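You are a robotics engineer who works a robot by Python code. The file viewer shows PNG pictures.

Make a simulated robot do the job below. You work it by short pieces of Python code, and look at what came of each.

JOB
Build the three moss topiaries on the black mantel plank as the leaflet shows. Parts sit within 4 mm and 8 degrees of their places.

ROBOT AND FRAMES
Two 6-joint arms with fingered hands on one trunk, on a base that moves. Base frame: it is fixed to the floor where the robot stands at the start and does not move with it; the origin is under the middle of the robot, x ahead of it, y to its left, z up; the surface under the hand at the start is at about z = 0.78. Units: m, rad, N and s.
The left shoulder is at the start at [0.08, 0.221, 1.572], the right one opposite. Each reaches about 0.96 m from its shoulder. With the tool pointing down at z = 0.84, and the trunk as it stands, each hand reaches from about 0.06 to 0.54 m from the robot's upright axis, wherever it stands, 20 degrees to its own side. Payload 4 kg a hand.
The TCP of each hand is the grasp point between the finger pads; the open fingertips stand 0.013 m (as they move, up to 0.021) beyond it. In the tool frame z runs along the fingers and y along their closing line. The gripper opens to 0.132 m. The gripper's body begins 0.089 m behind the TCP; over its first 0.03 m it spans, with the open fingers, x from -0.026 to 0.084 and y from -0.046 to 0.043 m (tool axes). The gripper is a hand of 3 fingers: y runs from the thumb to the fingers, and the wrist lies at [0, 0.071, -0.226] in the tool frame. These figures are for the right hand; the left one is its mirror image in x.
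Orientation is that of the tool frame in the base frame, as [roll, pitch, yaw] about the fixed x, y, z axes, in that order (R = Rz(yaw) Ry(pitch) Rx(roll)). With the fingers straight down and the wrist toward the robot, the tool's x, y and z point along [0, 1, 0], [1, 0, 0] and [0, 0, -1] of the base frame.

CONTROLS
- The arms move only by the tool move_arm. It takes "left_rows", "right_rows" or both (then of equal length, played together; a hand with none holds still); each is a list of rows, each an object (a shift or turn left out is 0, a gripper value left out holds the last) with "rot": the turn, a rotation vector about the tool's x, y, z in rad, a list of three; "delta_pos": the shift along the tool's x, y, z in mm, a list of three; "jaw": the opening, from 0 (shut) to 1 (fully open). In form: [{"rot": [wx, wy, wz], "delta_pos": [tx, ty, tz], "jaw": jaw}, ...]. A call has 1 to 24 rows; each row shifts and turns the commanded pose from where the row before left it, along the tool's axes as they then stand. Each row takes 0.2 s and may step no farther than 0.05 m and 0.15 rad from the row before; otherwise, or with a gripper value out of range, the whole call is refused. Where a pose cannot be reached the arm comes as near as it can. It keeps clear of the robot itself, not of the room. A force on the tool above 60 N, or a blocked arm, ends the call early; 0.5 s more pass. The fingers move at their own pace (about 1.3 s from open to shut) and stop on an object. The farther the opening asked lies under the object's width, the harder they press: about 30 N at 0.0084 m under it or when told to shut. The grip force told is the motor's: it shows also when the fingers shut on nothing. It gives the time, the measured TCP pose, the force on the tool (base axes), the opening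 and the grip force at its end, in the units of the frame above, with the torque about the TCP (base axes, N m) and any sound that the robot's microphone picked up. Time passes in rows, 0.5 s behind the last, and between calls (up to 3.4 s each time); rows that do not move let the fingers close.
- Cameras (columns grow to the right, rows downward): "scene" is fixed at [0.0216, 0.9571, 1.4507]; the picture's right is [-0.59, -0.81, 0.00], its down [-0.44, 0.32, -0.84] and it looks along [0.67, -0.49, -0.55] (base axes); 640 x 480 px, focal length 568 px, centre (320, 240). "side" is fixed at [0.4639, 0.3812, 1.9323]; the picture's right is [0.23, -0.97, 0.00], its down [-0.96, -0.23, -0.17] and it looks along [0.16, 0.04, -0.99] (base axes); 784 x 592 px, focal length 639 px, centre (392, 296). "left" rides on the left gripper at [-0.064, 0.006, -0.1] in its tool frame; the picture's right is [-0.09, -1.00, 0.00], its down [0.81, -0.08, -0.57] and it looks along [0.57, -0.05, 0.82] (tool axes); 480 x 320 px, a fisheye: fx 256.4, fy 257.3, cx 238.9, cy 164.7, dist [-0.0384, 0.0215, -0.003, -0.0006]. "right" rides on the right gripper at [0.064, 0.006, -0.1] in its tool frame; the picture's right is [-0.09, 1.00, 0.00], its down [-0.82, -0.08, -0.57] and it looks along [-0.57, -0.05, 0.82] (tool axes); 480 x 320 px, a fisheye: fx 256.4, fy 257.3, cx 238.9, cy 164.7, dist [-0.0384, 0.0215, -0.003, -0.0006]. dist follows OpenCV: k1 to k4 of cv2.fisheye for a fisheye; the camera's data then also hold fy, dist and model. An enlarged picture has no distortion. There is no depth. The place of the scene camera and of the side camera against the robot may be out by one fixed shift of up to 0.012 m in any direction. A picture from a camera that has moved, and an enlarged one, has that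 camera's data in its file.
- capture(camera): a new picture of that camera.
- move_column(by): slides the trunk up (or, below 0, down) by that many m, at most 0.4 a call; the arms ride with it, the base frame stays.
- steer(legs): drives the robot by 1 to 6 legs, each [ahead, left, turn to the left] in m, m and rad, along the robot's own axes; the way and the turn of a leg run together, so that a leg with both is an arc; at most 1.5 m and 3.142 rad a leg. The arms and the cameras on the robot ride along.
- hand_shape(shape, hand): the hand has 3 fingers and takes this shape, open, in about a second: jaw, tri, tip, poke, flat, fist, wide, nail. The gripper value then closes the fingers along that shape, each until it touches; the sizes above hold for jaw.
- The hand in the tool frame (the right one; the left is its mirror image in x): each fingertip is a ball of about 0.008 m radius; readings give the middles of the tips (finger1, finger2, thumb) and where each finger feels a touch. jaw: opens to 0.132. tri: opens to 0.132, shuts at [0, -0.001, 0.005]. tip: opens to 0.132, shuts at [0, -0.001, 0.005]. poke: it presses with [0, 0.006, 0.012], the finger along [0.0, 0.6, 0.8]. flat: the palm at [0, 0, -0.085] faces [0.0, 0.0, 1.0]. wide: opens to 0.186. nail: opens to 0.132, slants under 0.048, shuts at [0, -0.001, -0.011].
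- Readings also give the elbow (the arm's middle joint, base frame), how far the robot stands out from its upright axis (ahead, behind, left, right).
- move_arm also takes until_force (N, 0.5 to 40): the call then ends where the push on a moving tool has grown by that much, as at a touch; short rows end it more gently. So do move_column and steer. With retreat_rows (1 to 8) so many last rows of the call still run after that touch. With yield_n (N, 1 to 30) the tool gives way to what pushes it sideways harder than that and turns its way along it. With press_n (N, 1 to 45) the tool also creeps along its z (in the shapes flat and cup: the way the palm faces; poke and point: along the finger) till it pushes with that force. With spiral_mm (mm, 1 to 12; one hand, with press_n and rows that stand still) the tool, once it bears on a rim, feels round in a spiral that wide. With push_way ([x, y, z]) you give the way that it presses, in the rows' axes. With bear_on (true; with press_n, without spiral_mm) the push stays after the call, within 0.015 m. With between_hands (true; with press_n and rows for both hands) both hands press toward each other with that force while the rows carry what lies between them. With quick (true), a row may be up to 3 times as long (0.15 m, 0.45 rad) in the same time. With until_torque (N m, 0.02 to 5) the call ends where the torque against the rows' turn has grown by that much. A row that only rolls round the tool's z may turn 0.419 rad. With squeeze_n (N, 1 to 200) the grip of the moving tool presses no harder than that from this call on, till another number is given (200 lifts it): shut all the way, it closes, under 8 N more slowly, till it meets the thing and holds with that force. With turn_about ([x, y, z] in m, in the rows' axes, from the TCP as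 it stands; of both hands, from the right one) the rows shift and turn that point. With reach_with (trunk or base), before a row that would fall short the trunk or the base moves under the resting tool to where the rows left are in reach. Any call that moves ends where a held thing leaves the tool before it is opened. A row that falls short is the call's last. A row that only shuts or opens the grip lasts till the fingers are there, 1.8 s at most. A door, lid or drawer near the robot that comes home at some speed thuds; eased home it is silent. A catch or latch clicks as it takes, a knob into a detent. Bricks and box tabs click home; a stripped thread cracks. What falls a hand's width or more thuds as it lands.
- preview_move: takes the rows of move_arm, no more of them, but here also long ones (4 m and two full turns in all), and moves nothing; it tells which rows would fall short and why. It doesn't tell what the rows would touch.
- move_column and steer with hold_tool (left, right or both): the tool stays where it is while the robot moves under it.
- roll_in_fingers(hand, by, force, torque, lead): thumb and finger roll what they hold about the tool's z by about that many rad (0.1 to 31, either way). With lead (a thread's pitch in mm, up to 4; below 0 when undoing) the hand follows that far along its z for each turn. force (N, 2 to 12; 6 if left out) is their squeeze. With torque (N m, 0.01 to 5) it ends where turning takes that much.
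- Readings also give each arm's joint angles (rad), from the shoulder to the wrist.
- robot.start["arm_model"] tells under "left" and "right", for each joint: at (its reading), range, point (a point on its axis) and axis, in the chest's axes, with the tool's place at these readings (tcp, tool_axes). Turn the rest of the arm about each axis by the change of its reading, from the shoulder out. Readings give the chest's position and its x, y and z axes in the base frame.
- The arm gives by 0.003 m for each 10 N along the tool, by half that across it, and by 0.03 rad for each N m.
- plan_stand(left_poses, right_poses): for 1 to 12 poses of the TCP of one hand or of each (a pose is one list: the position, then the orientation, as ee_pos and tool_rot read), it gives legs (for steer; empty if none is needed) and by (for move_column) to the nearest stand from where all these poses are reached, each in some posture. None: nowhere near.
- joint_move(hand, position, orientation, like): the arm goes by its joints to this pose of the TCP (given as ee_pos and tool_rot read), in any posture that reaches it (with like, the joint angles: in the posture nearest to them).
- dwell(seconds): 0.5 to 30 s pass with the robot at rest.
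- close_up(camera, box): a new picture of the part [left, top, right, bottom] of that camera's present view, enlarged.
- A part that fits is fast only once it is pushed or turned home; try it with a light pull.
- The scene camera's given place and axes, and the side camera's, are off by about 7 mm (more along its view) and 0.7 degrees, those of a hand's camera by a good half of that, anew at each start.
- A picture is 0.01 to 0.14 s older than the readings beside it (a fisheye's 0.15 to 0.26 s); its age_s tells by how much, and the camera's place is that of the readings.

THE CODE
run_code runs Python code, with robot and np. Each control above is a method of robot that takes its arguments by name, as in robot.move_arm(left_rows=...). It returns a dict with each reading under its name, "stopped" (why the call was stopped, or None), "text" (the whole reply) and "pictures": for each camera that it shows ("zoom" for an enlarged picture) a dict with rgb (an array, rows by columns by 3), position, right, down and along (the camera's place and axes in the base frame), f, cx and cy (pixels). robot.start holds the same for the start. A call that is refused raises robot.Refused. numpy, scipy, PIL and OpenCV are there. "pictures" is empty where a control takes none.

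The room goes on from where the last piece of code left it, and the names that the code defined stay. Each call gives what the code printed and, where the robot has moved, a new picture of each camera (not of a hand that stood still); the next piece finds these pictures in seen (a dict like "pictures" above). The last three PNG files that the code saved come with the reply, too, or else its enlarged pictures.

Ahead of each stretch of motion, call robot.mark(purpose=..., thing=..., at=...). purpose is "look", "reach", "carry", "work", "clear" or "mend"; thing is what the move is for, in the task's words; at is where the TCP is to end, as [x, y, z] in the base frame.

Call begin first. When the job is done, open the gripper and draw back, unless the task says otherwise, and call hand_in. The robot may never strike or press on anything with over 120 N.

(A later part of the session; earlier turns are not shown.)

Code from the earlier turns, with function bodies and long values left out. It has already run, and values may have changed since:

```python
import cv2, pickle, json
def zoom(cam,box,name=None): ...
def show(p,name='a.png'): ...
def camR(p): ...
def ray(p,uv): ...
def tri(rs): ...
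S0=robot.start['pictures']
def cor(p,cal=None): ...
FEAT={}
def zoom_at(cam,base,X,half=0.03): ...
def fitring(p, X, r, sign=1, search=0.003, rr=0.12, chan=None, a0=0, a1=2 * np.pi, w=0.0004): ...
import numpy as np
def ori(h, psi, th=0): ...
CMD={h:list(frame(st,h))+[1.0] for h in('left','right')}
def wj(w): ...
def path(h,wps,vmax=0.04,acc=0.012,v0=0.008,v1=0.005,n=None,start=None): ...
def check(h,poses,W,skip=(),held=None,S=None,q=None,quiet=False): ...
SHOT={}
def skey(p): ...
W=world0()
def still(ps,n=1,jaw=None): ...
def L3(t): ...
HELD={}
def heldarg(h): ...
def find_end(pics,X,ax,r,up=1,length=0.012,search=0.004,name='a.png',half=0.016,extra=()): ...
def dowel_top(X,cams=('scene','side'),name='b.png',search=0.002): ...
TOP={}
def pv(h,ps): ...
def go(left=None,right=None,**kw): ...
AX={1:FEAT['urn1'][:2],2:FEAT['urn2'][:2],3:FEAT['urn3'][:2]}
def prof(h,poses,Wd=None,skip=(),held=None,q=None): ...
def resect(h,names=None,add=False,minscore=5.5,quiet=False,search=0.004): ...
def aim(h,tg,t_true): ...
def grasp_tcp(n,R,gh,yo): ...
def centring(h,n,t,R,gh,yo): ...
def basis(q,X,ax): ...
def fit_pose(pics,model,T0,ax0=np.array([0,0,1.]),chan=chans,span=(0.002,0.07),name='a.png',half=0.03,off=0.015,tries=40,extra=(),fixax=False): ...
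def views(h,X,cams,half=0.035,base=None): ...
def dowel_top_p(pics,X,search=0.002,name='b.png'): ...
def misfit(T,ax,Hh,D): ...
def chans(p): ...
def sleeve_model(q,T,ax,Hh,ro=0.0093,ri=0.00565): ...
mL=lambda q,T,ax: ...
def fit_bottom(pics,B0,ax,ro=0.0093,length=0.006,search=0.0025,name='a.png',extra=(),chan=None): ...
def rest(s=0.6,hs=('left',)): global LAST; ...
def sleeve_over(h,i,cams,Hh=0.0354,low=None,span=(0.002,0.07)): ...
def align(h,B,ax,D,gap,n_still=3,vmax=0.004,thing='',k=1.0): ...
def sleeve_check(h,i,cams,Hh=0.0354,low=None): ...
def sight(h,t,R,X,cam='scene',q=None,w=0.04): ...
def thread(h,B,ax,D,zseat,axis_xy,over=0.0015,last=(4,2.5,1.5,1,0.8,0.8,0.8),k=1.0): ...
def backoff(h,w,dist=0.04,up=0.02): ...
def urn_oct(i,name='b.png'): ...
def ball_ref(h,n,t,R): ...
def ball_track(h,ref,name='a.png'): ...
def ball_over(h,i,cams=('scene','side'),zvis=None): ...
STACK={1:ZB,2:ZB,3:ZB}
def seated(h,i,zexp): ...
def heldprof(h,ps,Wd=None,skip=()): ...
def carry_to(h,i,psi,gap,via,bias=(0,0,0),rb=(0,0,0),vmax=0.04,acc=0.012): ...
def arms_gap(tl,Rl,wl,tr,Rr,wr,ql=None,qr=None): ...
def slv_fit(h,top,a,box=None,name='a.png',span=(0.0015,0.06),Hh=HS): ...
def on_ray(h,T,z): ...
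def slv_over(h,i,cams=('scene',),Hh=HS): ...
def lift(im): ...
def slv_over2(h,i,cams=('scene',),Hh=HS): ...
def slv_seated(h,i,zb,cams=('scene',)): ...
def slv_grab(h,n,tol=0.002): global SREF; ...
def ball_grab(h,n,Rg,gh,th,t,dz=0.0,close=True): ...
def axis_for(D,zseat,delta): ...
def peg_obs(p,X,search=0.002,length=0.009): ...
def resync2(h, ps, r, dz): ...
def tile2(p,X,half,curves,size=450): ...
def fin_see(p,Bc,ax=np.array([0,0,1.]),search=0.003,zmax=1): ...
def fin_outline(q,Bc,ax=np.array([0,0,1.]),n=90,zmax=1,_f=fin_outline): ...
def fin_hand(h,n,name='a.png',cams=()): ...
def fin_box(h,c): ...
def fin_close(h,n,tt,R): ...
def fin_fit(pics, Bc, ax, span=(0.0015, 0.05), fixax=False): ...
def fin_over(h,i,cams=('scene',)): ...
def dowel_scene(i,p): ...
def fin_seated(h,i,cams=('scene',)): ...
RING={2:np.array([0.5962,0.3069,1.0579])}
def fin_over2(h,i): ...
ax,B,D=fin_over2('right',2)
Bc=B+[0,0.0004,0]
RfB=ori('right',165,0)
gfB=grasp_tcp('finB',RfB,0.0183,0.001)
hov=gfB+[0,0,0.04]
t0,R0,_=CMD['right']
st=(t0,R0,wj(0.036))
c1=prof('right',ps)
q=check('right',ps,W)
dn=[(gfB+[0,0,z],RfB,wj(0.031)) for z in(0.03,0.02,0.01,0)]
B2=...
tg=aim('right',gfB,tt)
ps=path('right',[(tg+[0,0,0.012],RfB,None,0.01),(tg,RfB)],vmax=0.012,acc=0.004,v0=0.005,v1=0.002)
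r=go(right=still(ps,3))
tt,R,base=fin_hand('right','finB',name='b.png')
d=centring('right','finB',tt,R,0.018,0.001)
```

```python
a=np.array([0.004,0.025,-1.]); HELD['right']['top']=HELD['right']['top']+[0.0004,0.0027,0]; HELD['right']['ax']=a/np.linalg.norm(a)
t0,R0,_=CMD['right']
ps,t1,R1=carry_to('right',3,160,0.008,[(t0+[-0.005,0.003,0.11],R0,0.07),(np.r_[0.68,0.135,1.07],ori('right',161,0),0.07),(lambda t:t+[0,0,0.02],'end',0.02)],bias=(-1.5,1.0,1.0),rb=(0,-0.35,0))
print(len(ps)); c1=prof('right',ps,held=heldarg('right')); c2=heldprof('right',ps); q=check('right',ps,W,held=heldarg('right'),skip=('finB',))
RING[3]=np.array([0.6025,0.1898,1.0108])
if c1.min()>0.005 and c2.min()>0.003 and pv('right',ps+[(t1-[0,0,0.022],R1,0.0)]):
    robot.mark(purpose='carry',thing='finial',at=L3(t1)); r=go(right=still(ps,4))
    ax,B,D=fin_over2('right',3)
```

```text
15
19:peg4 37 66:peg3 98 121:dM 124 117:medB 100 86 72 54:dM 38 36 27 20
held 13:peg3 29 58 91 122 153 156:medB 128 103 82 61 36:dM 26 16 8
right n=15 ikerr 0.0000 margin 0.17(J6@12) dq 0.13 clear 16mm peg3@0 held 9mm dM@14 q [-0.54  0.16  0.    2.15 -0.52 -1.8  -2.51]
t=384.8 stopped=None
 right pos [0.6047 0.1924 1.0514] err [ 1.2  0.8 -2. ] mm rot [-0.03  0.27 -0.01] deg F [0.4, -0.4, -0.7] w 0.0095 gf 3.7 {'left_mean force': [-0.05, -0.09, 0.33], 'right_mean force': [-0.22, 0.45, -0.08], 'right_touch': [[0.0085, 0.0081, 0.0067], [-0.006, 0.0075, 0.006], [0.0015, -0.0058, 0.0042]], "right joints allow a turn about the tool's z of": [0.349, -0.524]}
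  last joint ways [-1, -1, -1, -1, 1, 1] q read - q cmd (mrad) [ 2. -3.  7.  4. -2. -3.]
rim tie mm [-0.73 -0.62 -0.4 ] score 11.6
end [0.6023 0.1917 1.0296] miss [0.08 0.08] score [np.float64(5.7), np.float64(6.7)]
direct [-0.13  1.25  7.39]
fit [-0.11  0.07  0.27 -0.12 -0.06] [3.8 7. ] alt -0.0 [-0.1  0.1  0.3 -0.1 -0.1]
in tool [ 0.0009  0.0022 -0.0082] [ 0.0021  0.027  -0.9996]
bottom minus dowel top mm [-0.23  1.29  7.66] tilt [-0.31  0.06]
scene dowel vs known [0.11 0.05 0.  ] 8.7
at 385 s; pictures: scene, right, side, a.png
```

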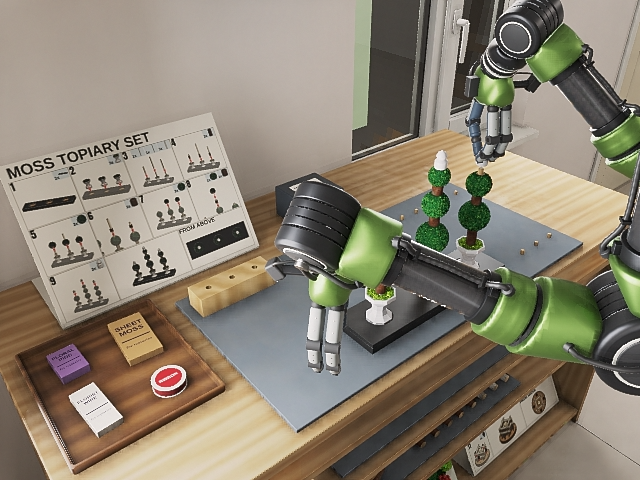

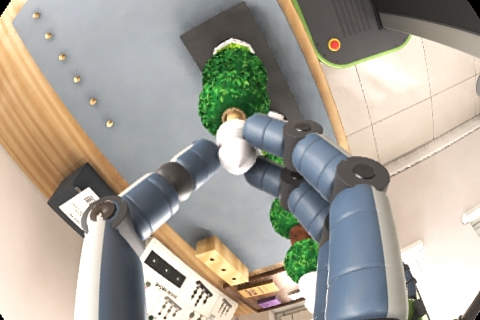

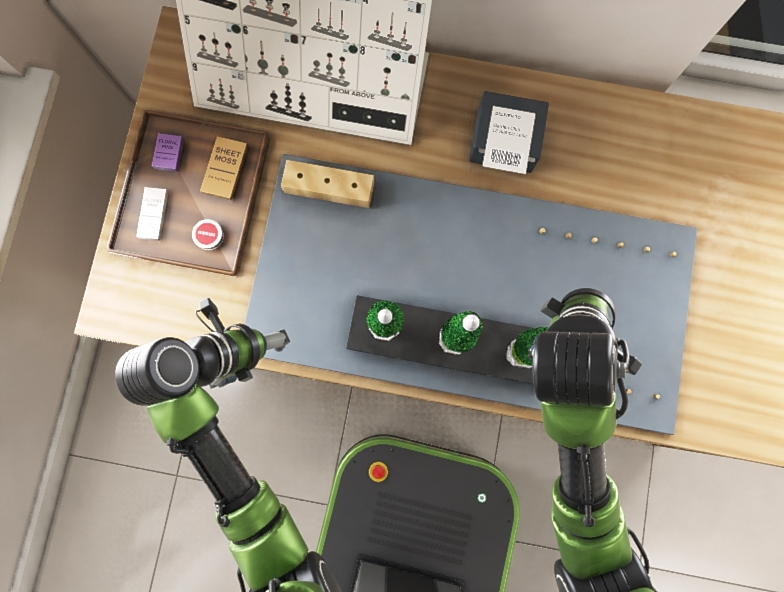

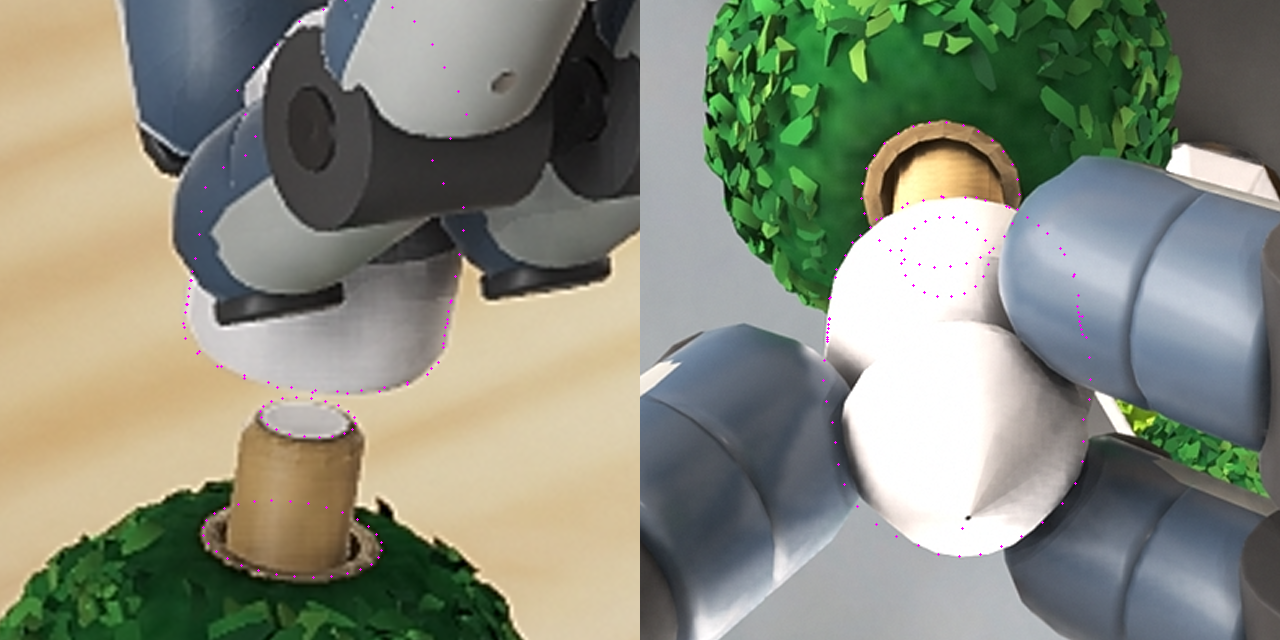

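```python
STACK[3]=1.011
Bc=np.r_[D[:2]+[-0.0002,0.0005],B[2]]
ps=thread('right',Bc,ax,D,1.011,axis_for(D,1.011,(-0.2,-1.6)),over=0.0022,k=0,last=(1.3,1.2,1,1,0.8,0.8))
print(len(ps),np.round(np.diff([CMD['right'][0][2]]+[p[0][2] for p in ps])*1000,1))
robot.mark(purpose='carry',thing='finial',at=L3(ps[-1][0])); r=go(right=ps,until_force=2); resync2('right',ps,r,-0.001)
B2,ax2=fin_seated('right',3)
```

```text
14 [-2.  -2.  -2.  -1.3 -1.3 -1.5 -2.  -2.5 -1.3 -1.2 -1.  -1.  -0.8 -0.8]
t=388.4 stopped=stopped in row 14 (right hand): the force on the tool changed by as much as was asked; the commanded pose now lies on the row's line, as far along as the tool got
 right pos [0.6059 0.1901 1.0336] err [2.4 0.9 0.9] mm rot [-0.03  0.27 -0.01] deg F [-0.1, 0.6, -0.1] w 0.0095 gf 3.6 {'right_touch': [[0.0082, 0.0077, 0.0055], [-0.0058, 0.0079, 0.0053], [0.0012, -0.0078, 0.0049]], "right joints allow a turn about the tool's z of": [0.524, -0.524], 'stopped in row 14 (right hand)': "the force on the tool changed by as much as was asked; the commanded pose now lies on the row's line, as far along as the tool got"}
  last joint ways [1, -1, -1, 1, 1, 1] q read - q cmd (mrad) [ 1. -2. 12.  2. -6. -5.]
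right resect [] cost 0.0 tcp [0.6062 0.1902 1.0337] vs read [0.3 0.1 0.1] vs cmd [ 2.7  0.7 -0.9] [0.12 0.25 0.05]
fit [-0.2   0.1  -0.13 -0.89 -3.27] [4.9 7.5] alt -0.01 [-0.2  0.1 -0.1 -0.9 -3.3]
finial bottom [0.6047 0.1899 1.0115] tilt [-3.9  1. ] in tool [ 0.001   0.0037 -0.0079] over the ball mm 0.5 off hole [2.2 1.9]
at 388 s; pictures: scene, right, side, a.png
```

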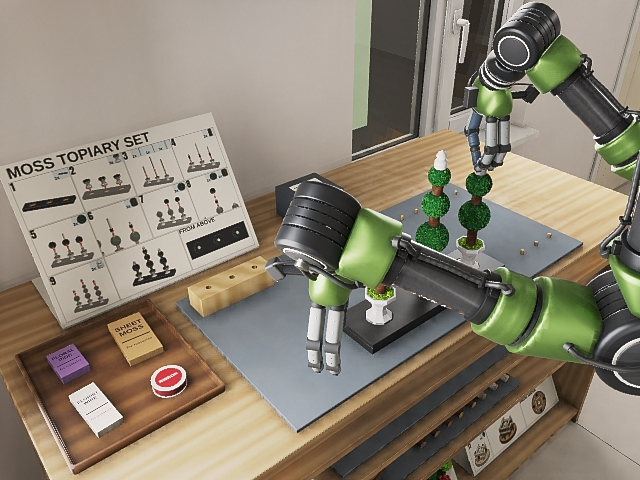

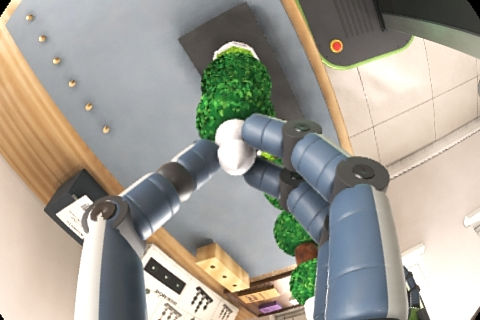

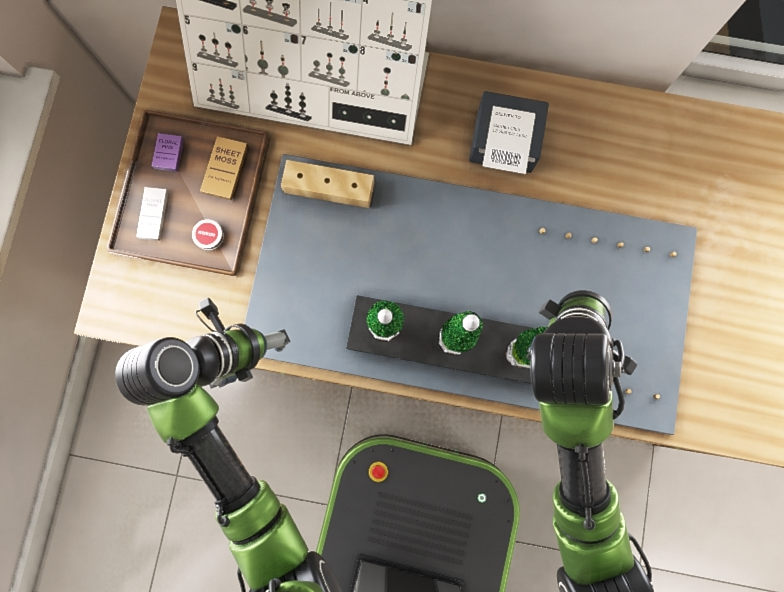

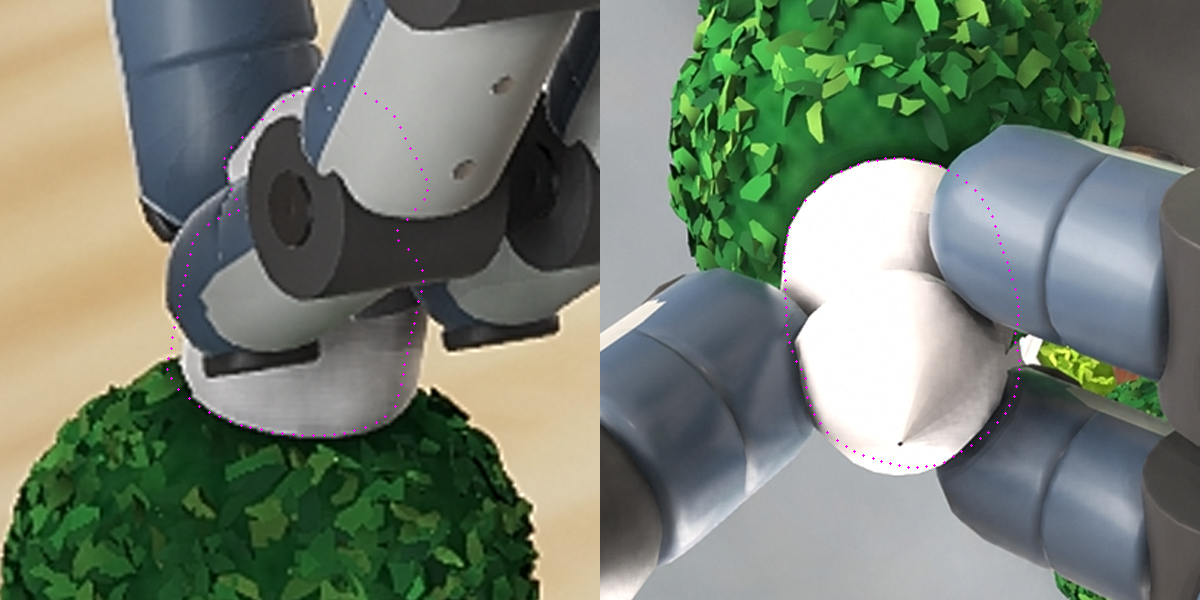

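```python
res=[]
for k in range(3):
    base,t,R=resect('right',quiet=True); SHOT[skey(base)]=SHOT[skey(base)]+np.r_[camR(base)@np.array([-0.0004,-0.0004,-0.0003]),0,0,0]
    Bc=np.array([0.6036,0.1893,1.0113]); pics=views('right',Bc+[0,0,0.003],('scene','right'),0.03,base)
    B3,rs=find_end(pics,Bc,np.array([0,0,1.]),0.0102,length=0.005,search=0.002,name='a.png' if k==0 else None); res.append(B3)
print(np.round((np.array(res)-FEAT['hole3'])*1000,1))
```

```text
end [0.604  0.1893 1.0111] miss [0.42 0.42] score [np.float64(9.2), np.float64(9.4)]
end [0.604  0.1893 1.0111] miss [0.42 0.42] score [np.float64(9.2), np.float64(9.3)]
end [0.604  0.1893 1.0111] miss [0.42 0.42] score [np.float64(9.2), np.float64(9.4)]
[[  1.5   1.3 201.6]
 [  1.5   1.3 201.6]
 [  1.5   1.3 201.6]]
at 388 s; pictures: a.png
```

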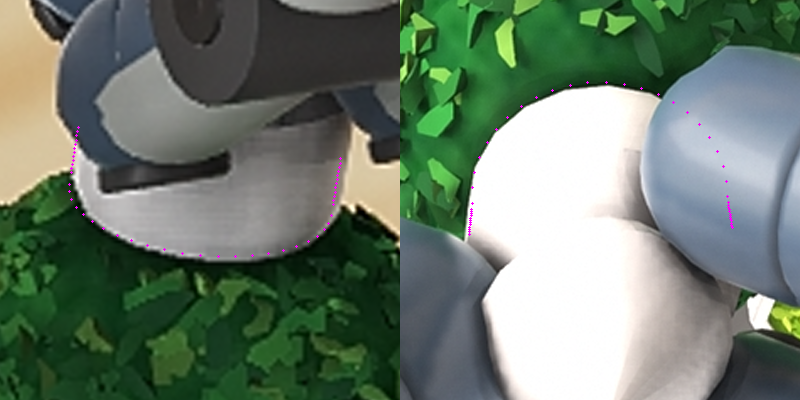

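```python
W['finB']=np.r_[AX[3],1.0113]
t0,R0,_=CMD['right']; st=(t0,R0,wj(0.036)); park=np.r_[0.52,0.0,1.03]; Rp=ori('right',152,10)
ps=[st]+path('right',[(t0+[0,0,0.048],R0,None,0.02),(np.r_[0.56,0.09,1.07],ori('right',156,4),wj(0.06),0.04),(park,Rp,wj(0.07))],vmax=0.04,acc=0.012,start=st)
print(len(ps)); c1=prof('right',ps); q=check('right',ps,W)
print([round(sight('right',park,Rp,X,q=q,w=0.07,cam='side')[0]*1000) for X in(TOP[2],TOP[3],FEAT['hole3'])])
if c1.min()>0.004 and pv('right',ps):
    robot.mark(purpose='clear',thing='finial on the right topiary',at=L3(park)); r=go(right=ps[:1]); HELD.pop('right'); r=go(right=ps[1:])
    ts=[]
    for i,z in((2,1.0588),(3,1.0113)):
        B0=np.r_[FEAT['hole%d'%i][:2]+([-0.0009,-0.0017] if i==2 else [0.001,0.0015]),z]; pics=views('right',B0+[0,0,0.01],('scene','side'),0.03); B2,ax2=fin_fit(pics,B0,np.array([0,0,1.]))
        print(i,B2,'tilt',np.degrees(ax2[:2]),'off hole',(B2-FEAT['hole%d'%i])[:2]*1000); ts+=[tile2(p,B2+[0,0,0.008],0.03,[fin_outline(cor(p),B2,ax2)[0][::2]],330) for p in pics]
    show(np.hstack(ts),'a.png')
```

```text
10
7:finB 8 21 31 51 82 114:medB 138 155 164
right n=10 ikerr 0.0000 margin 0.05(J4@9) dq 0.13 clear 8mm finB@0  q [ 0.1  -0.28  0.    2.52 -0.12 -1.53 -2.73]
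[264, 187, 202]
t=389.6 stopped=None
 right pos [0.6059 0.1901 1.0337] err [ 2.4  0.6 -0.9] mm rot [-0.03  0.27  0.1 ] deg F [0.1, -0.7, -0.2] w 0.0357 gf 0.1 {'left_mean force': [-0.03, 0.15, 0.12], 'right_mean force': [0.04, 0.22, -0.3], "right joints allow a turn about the tool's z of": [0.524, -0.524]}
  last joint ways [0, 0, 0, 0, 0, 0] q read - q cmd (mrad) [ 2. -6.  9.  1. -1. -2.]
t=392.2 stopped=None
 right pos [ 0.5214 -0.0004  1.0274] err [ 1.4 -0.4 -2.6] mm rot [ 0.2   0.32 -0.08] deg F [0.1, -0.6, -0.2] w 0.0694 gf 0.1 {"right joints allow a turn about the tool's z of": [0.873, -0.175]}
  last joint ways [1, -1, 1, 1, 1, -1] q read - q cmd (mrad) [ 16.  -6.   2.  13.   2. -12.]
fit [ 0.24  0.   -0.27  0.05  0.84] [ 7.  12.1] alt -0.0 [ 0.2  0.  -0.3  0.   0.8]
2 [0.5954 0.3062 1.0585] tilt [ 0.9658 -0.0576] off hole [-0.8629 -1.6832]
fit [-0.23 -0.28 -0.6   0.28 -0.13] [ 6.5 12.4] alt -0.0 [-0.2 -0.3 -0.6  0.3 -0.1]
3 [0.6033 0.1893 1.0107] tilt [-0.1527 -0.3193] off hole [0.8004 1.2906]
at 392 s; pictures: scene, right, side, a.png
```

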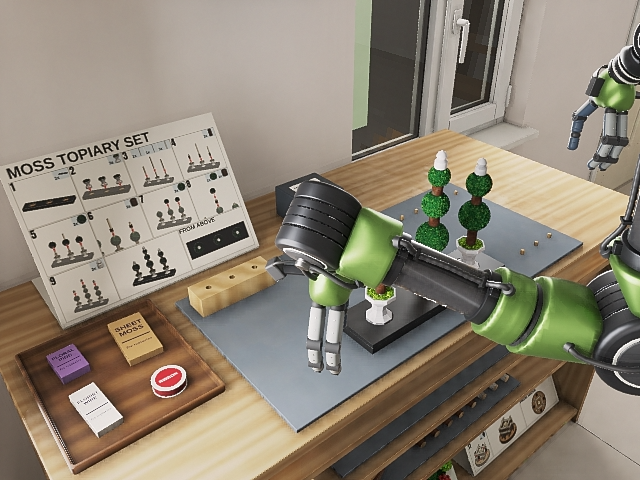

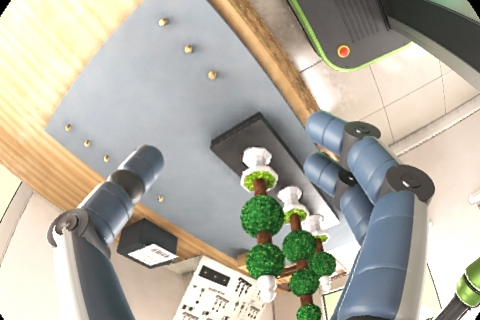

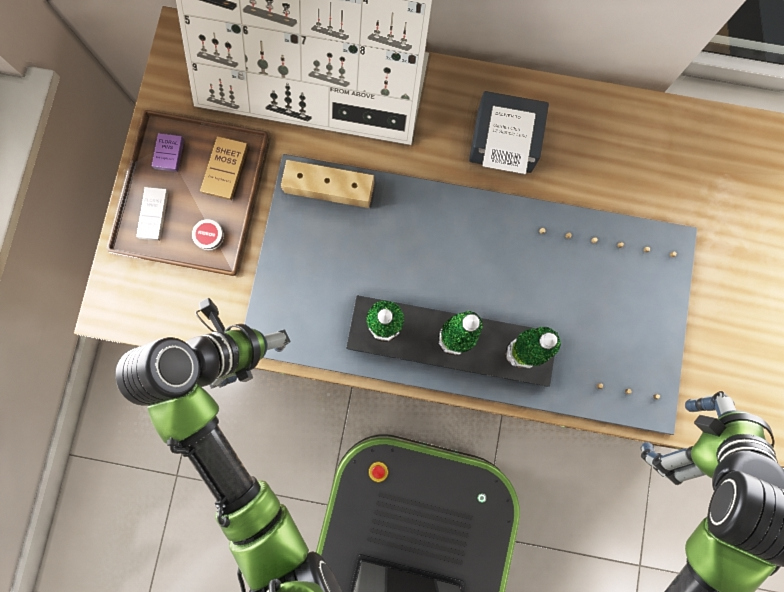

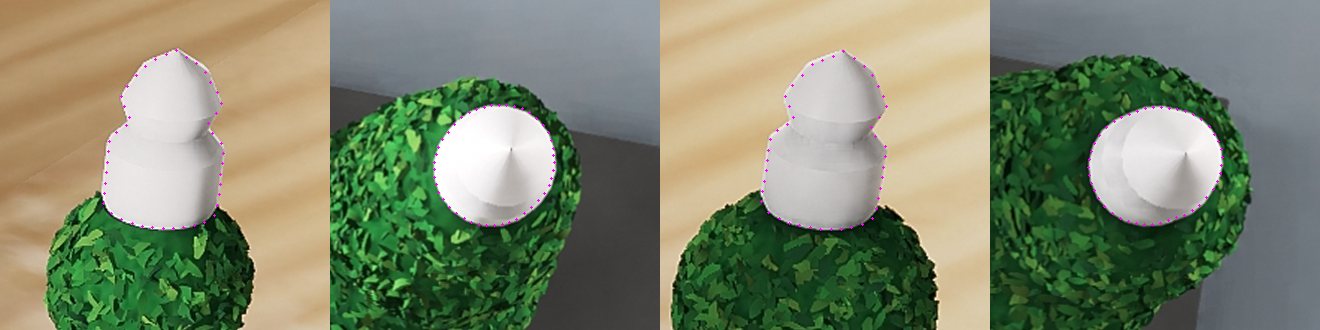

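```python
B0=np.array([0.5905,0.4263,0.9513]); base,t,R=resect('right',quiet=True)
pics=views('right',B0+[0,0,0.012],('side','right'),0.03,base)
ry,s,t_,dd=fin_see(pics[0],B0); o,dv=ry; X=o+dv*((B0[2]+0.012-o[2])/dv[2]); print('left finial off hole mm',np.round((X-FEAT['hole1'])[:2]*1000,1),s)
ry2,s2,t2_,dd2=fin_see(pics[1],B0,search=0.004); print('right cam',np.round(dd2*1000,1),s2)
ts=[t_,t2_]
for i in(1,2,3):
    Y,tl=urn_oct(i); ts.append(cv2.resize(tl,(400,400)))
show(np.vstack([np.hstack(ts[:2]+[np.zeros((400,400,3),np.uint8)]),np.hstack(ts[2:])]),'a.png')
a=robot.capture(camera='side')['pictures']['side']['rgb'].astype(float); b=robot.start['pictures']['side']['rgb'].astype(float)
show(np.hstack([b,np.clip(0.5*(a+b),0,255)]),'b.png')
show(zoom('scene',[330,135,530,365]),'c.png')
```

```text
left finial off hole mm [ 0.4 -1.8] 12.160819402656863
right cam [0.5 0.7 2.7] 7.810916198182913
urn 1 [0.5898 0.4274 0.8619] angle 3.0 score 6.1 off hole mm [-0.2 -0.3]
urn 2 [0.5955 0.3075 0.8619] angle 5.0 score 5.7 off hole mm [-0.8 -0.4]
urn 3 [0.6006 0.1883 0.8619] angle 2.0 score 5.2 off hole mm [-1.9  0.4]
at 392 s; pictures: a.png, b.png, c.png
```

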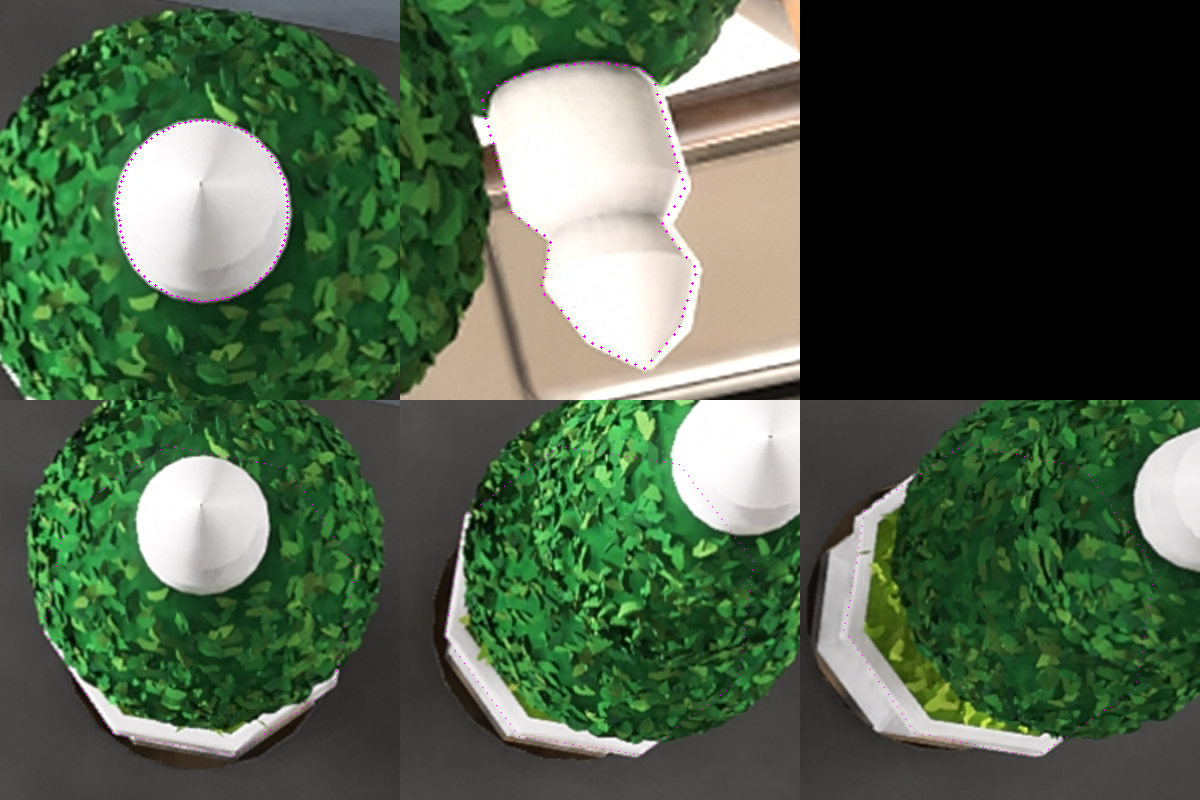

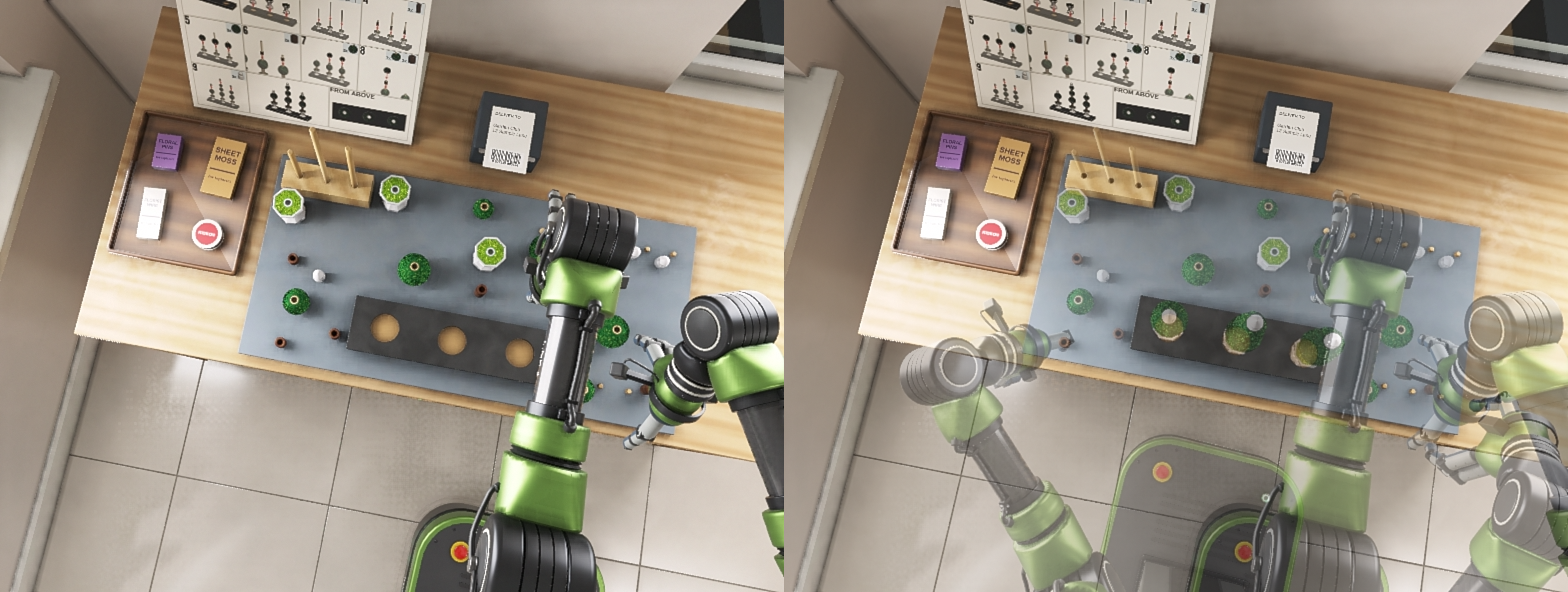

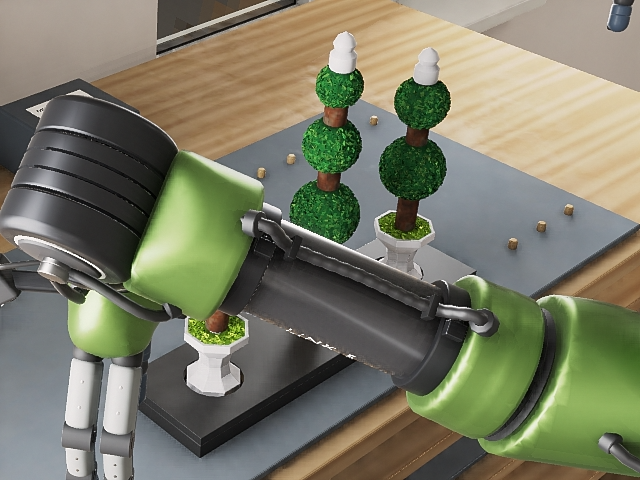

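Request:
hand_in()

```text
Handed in.
```

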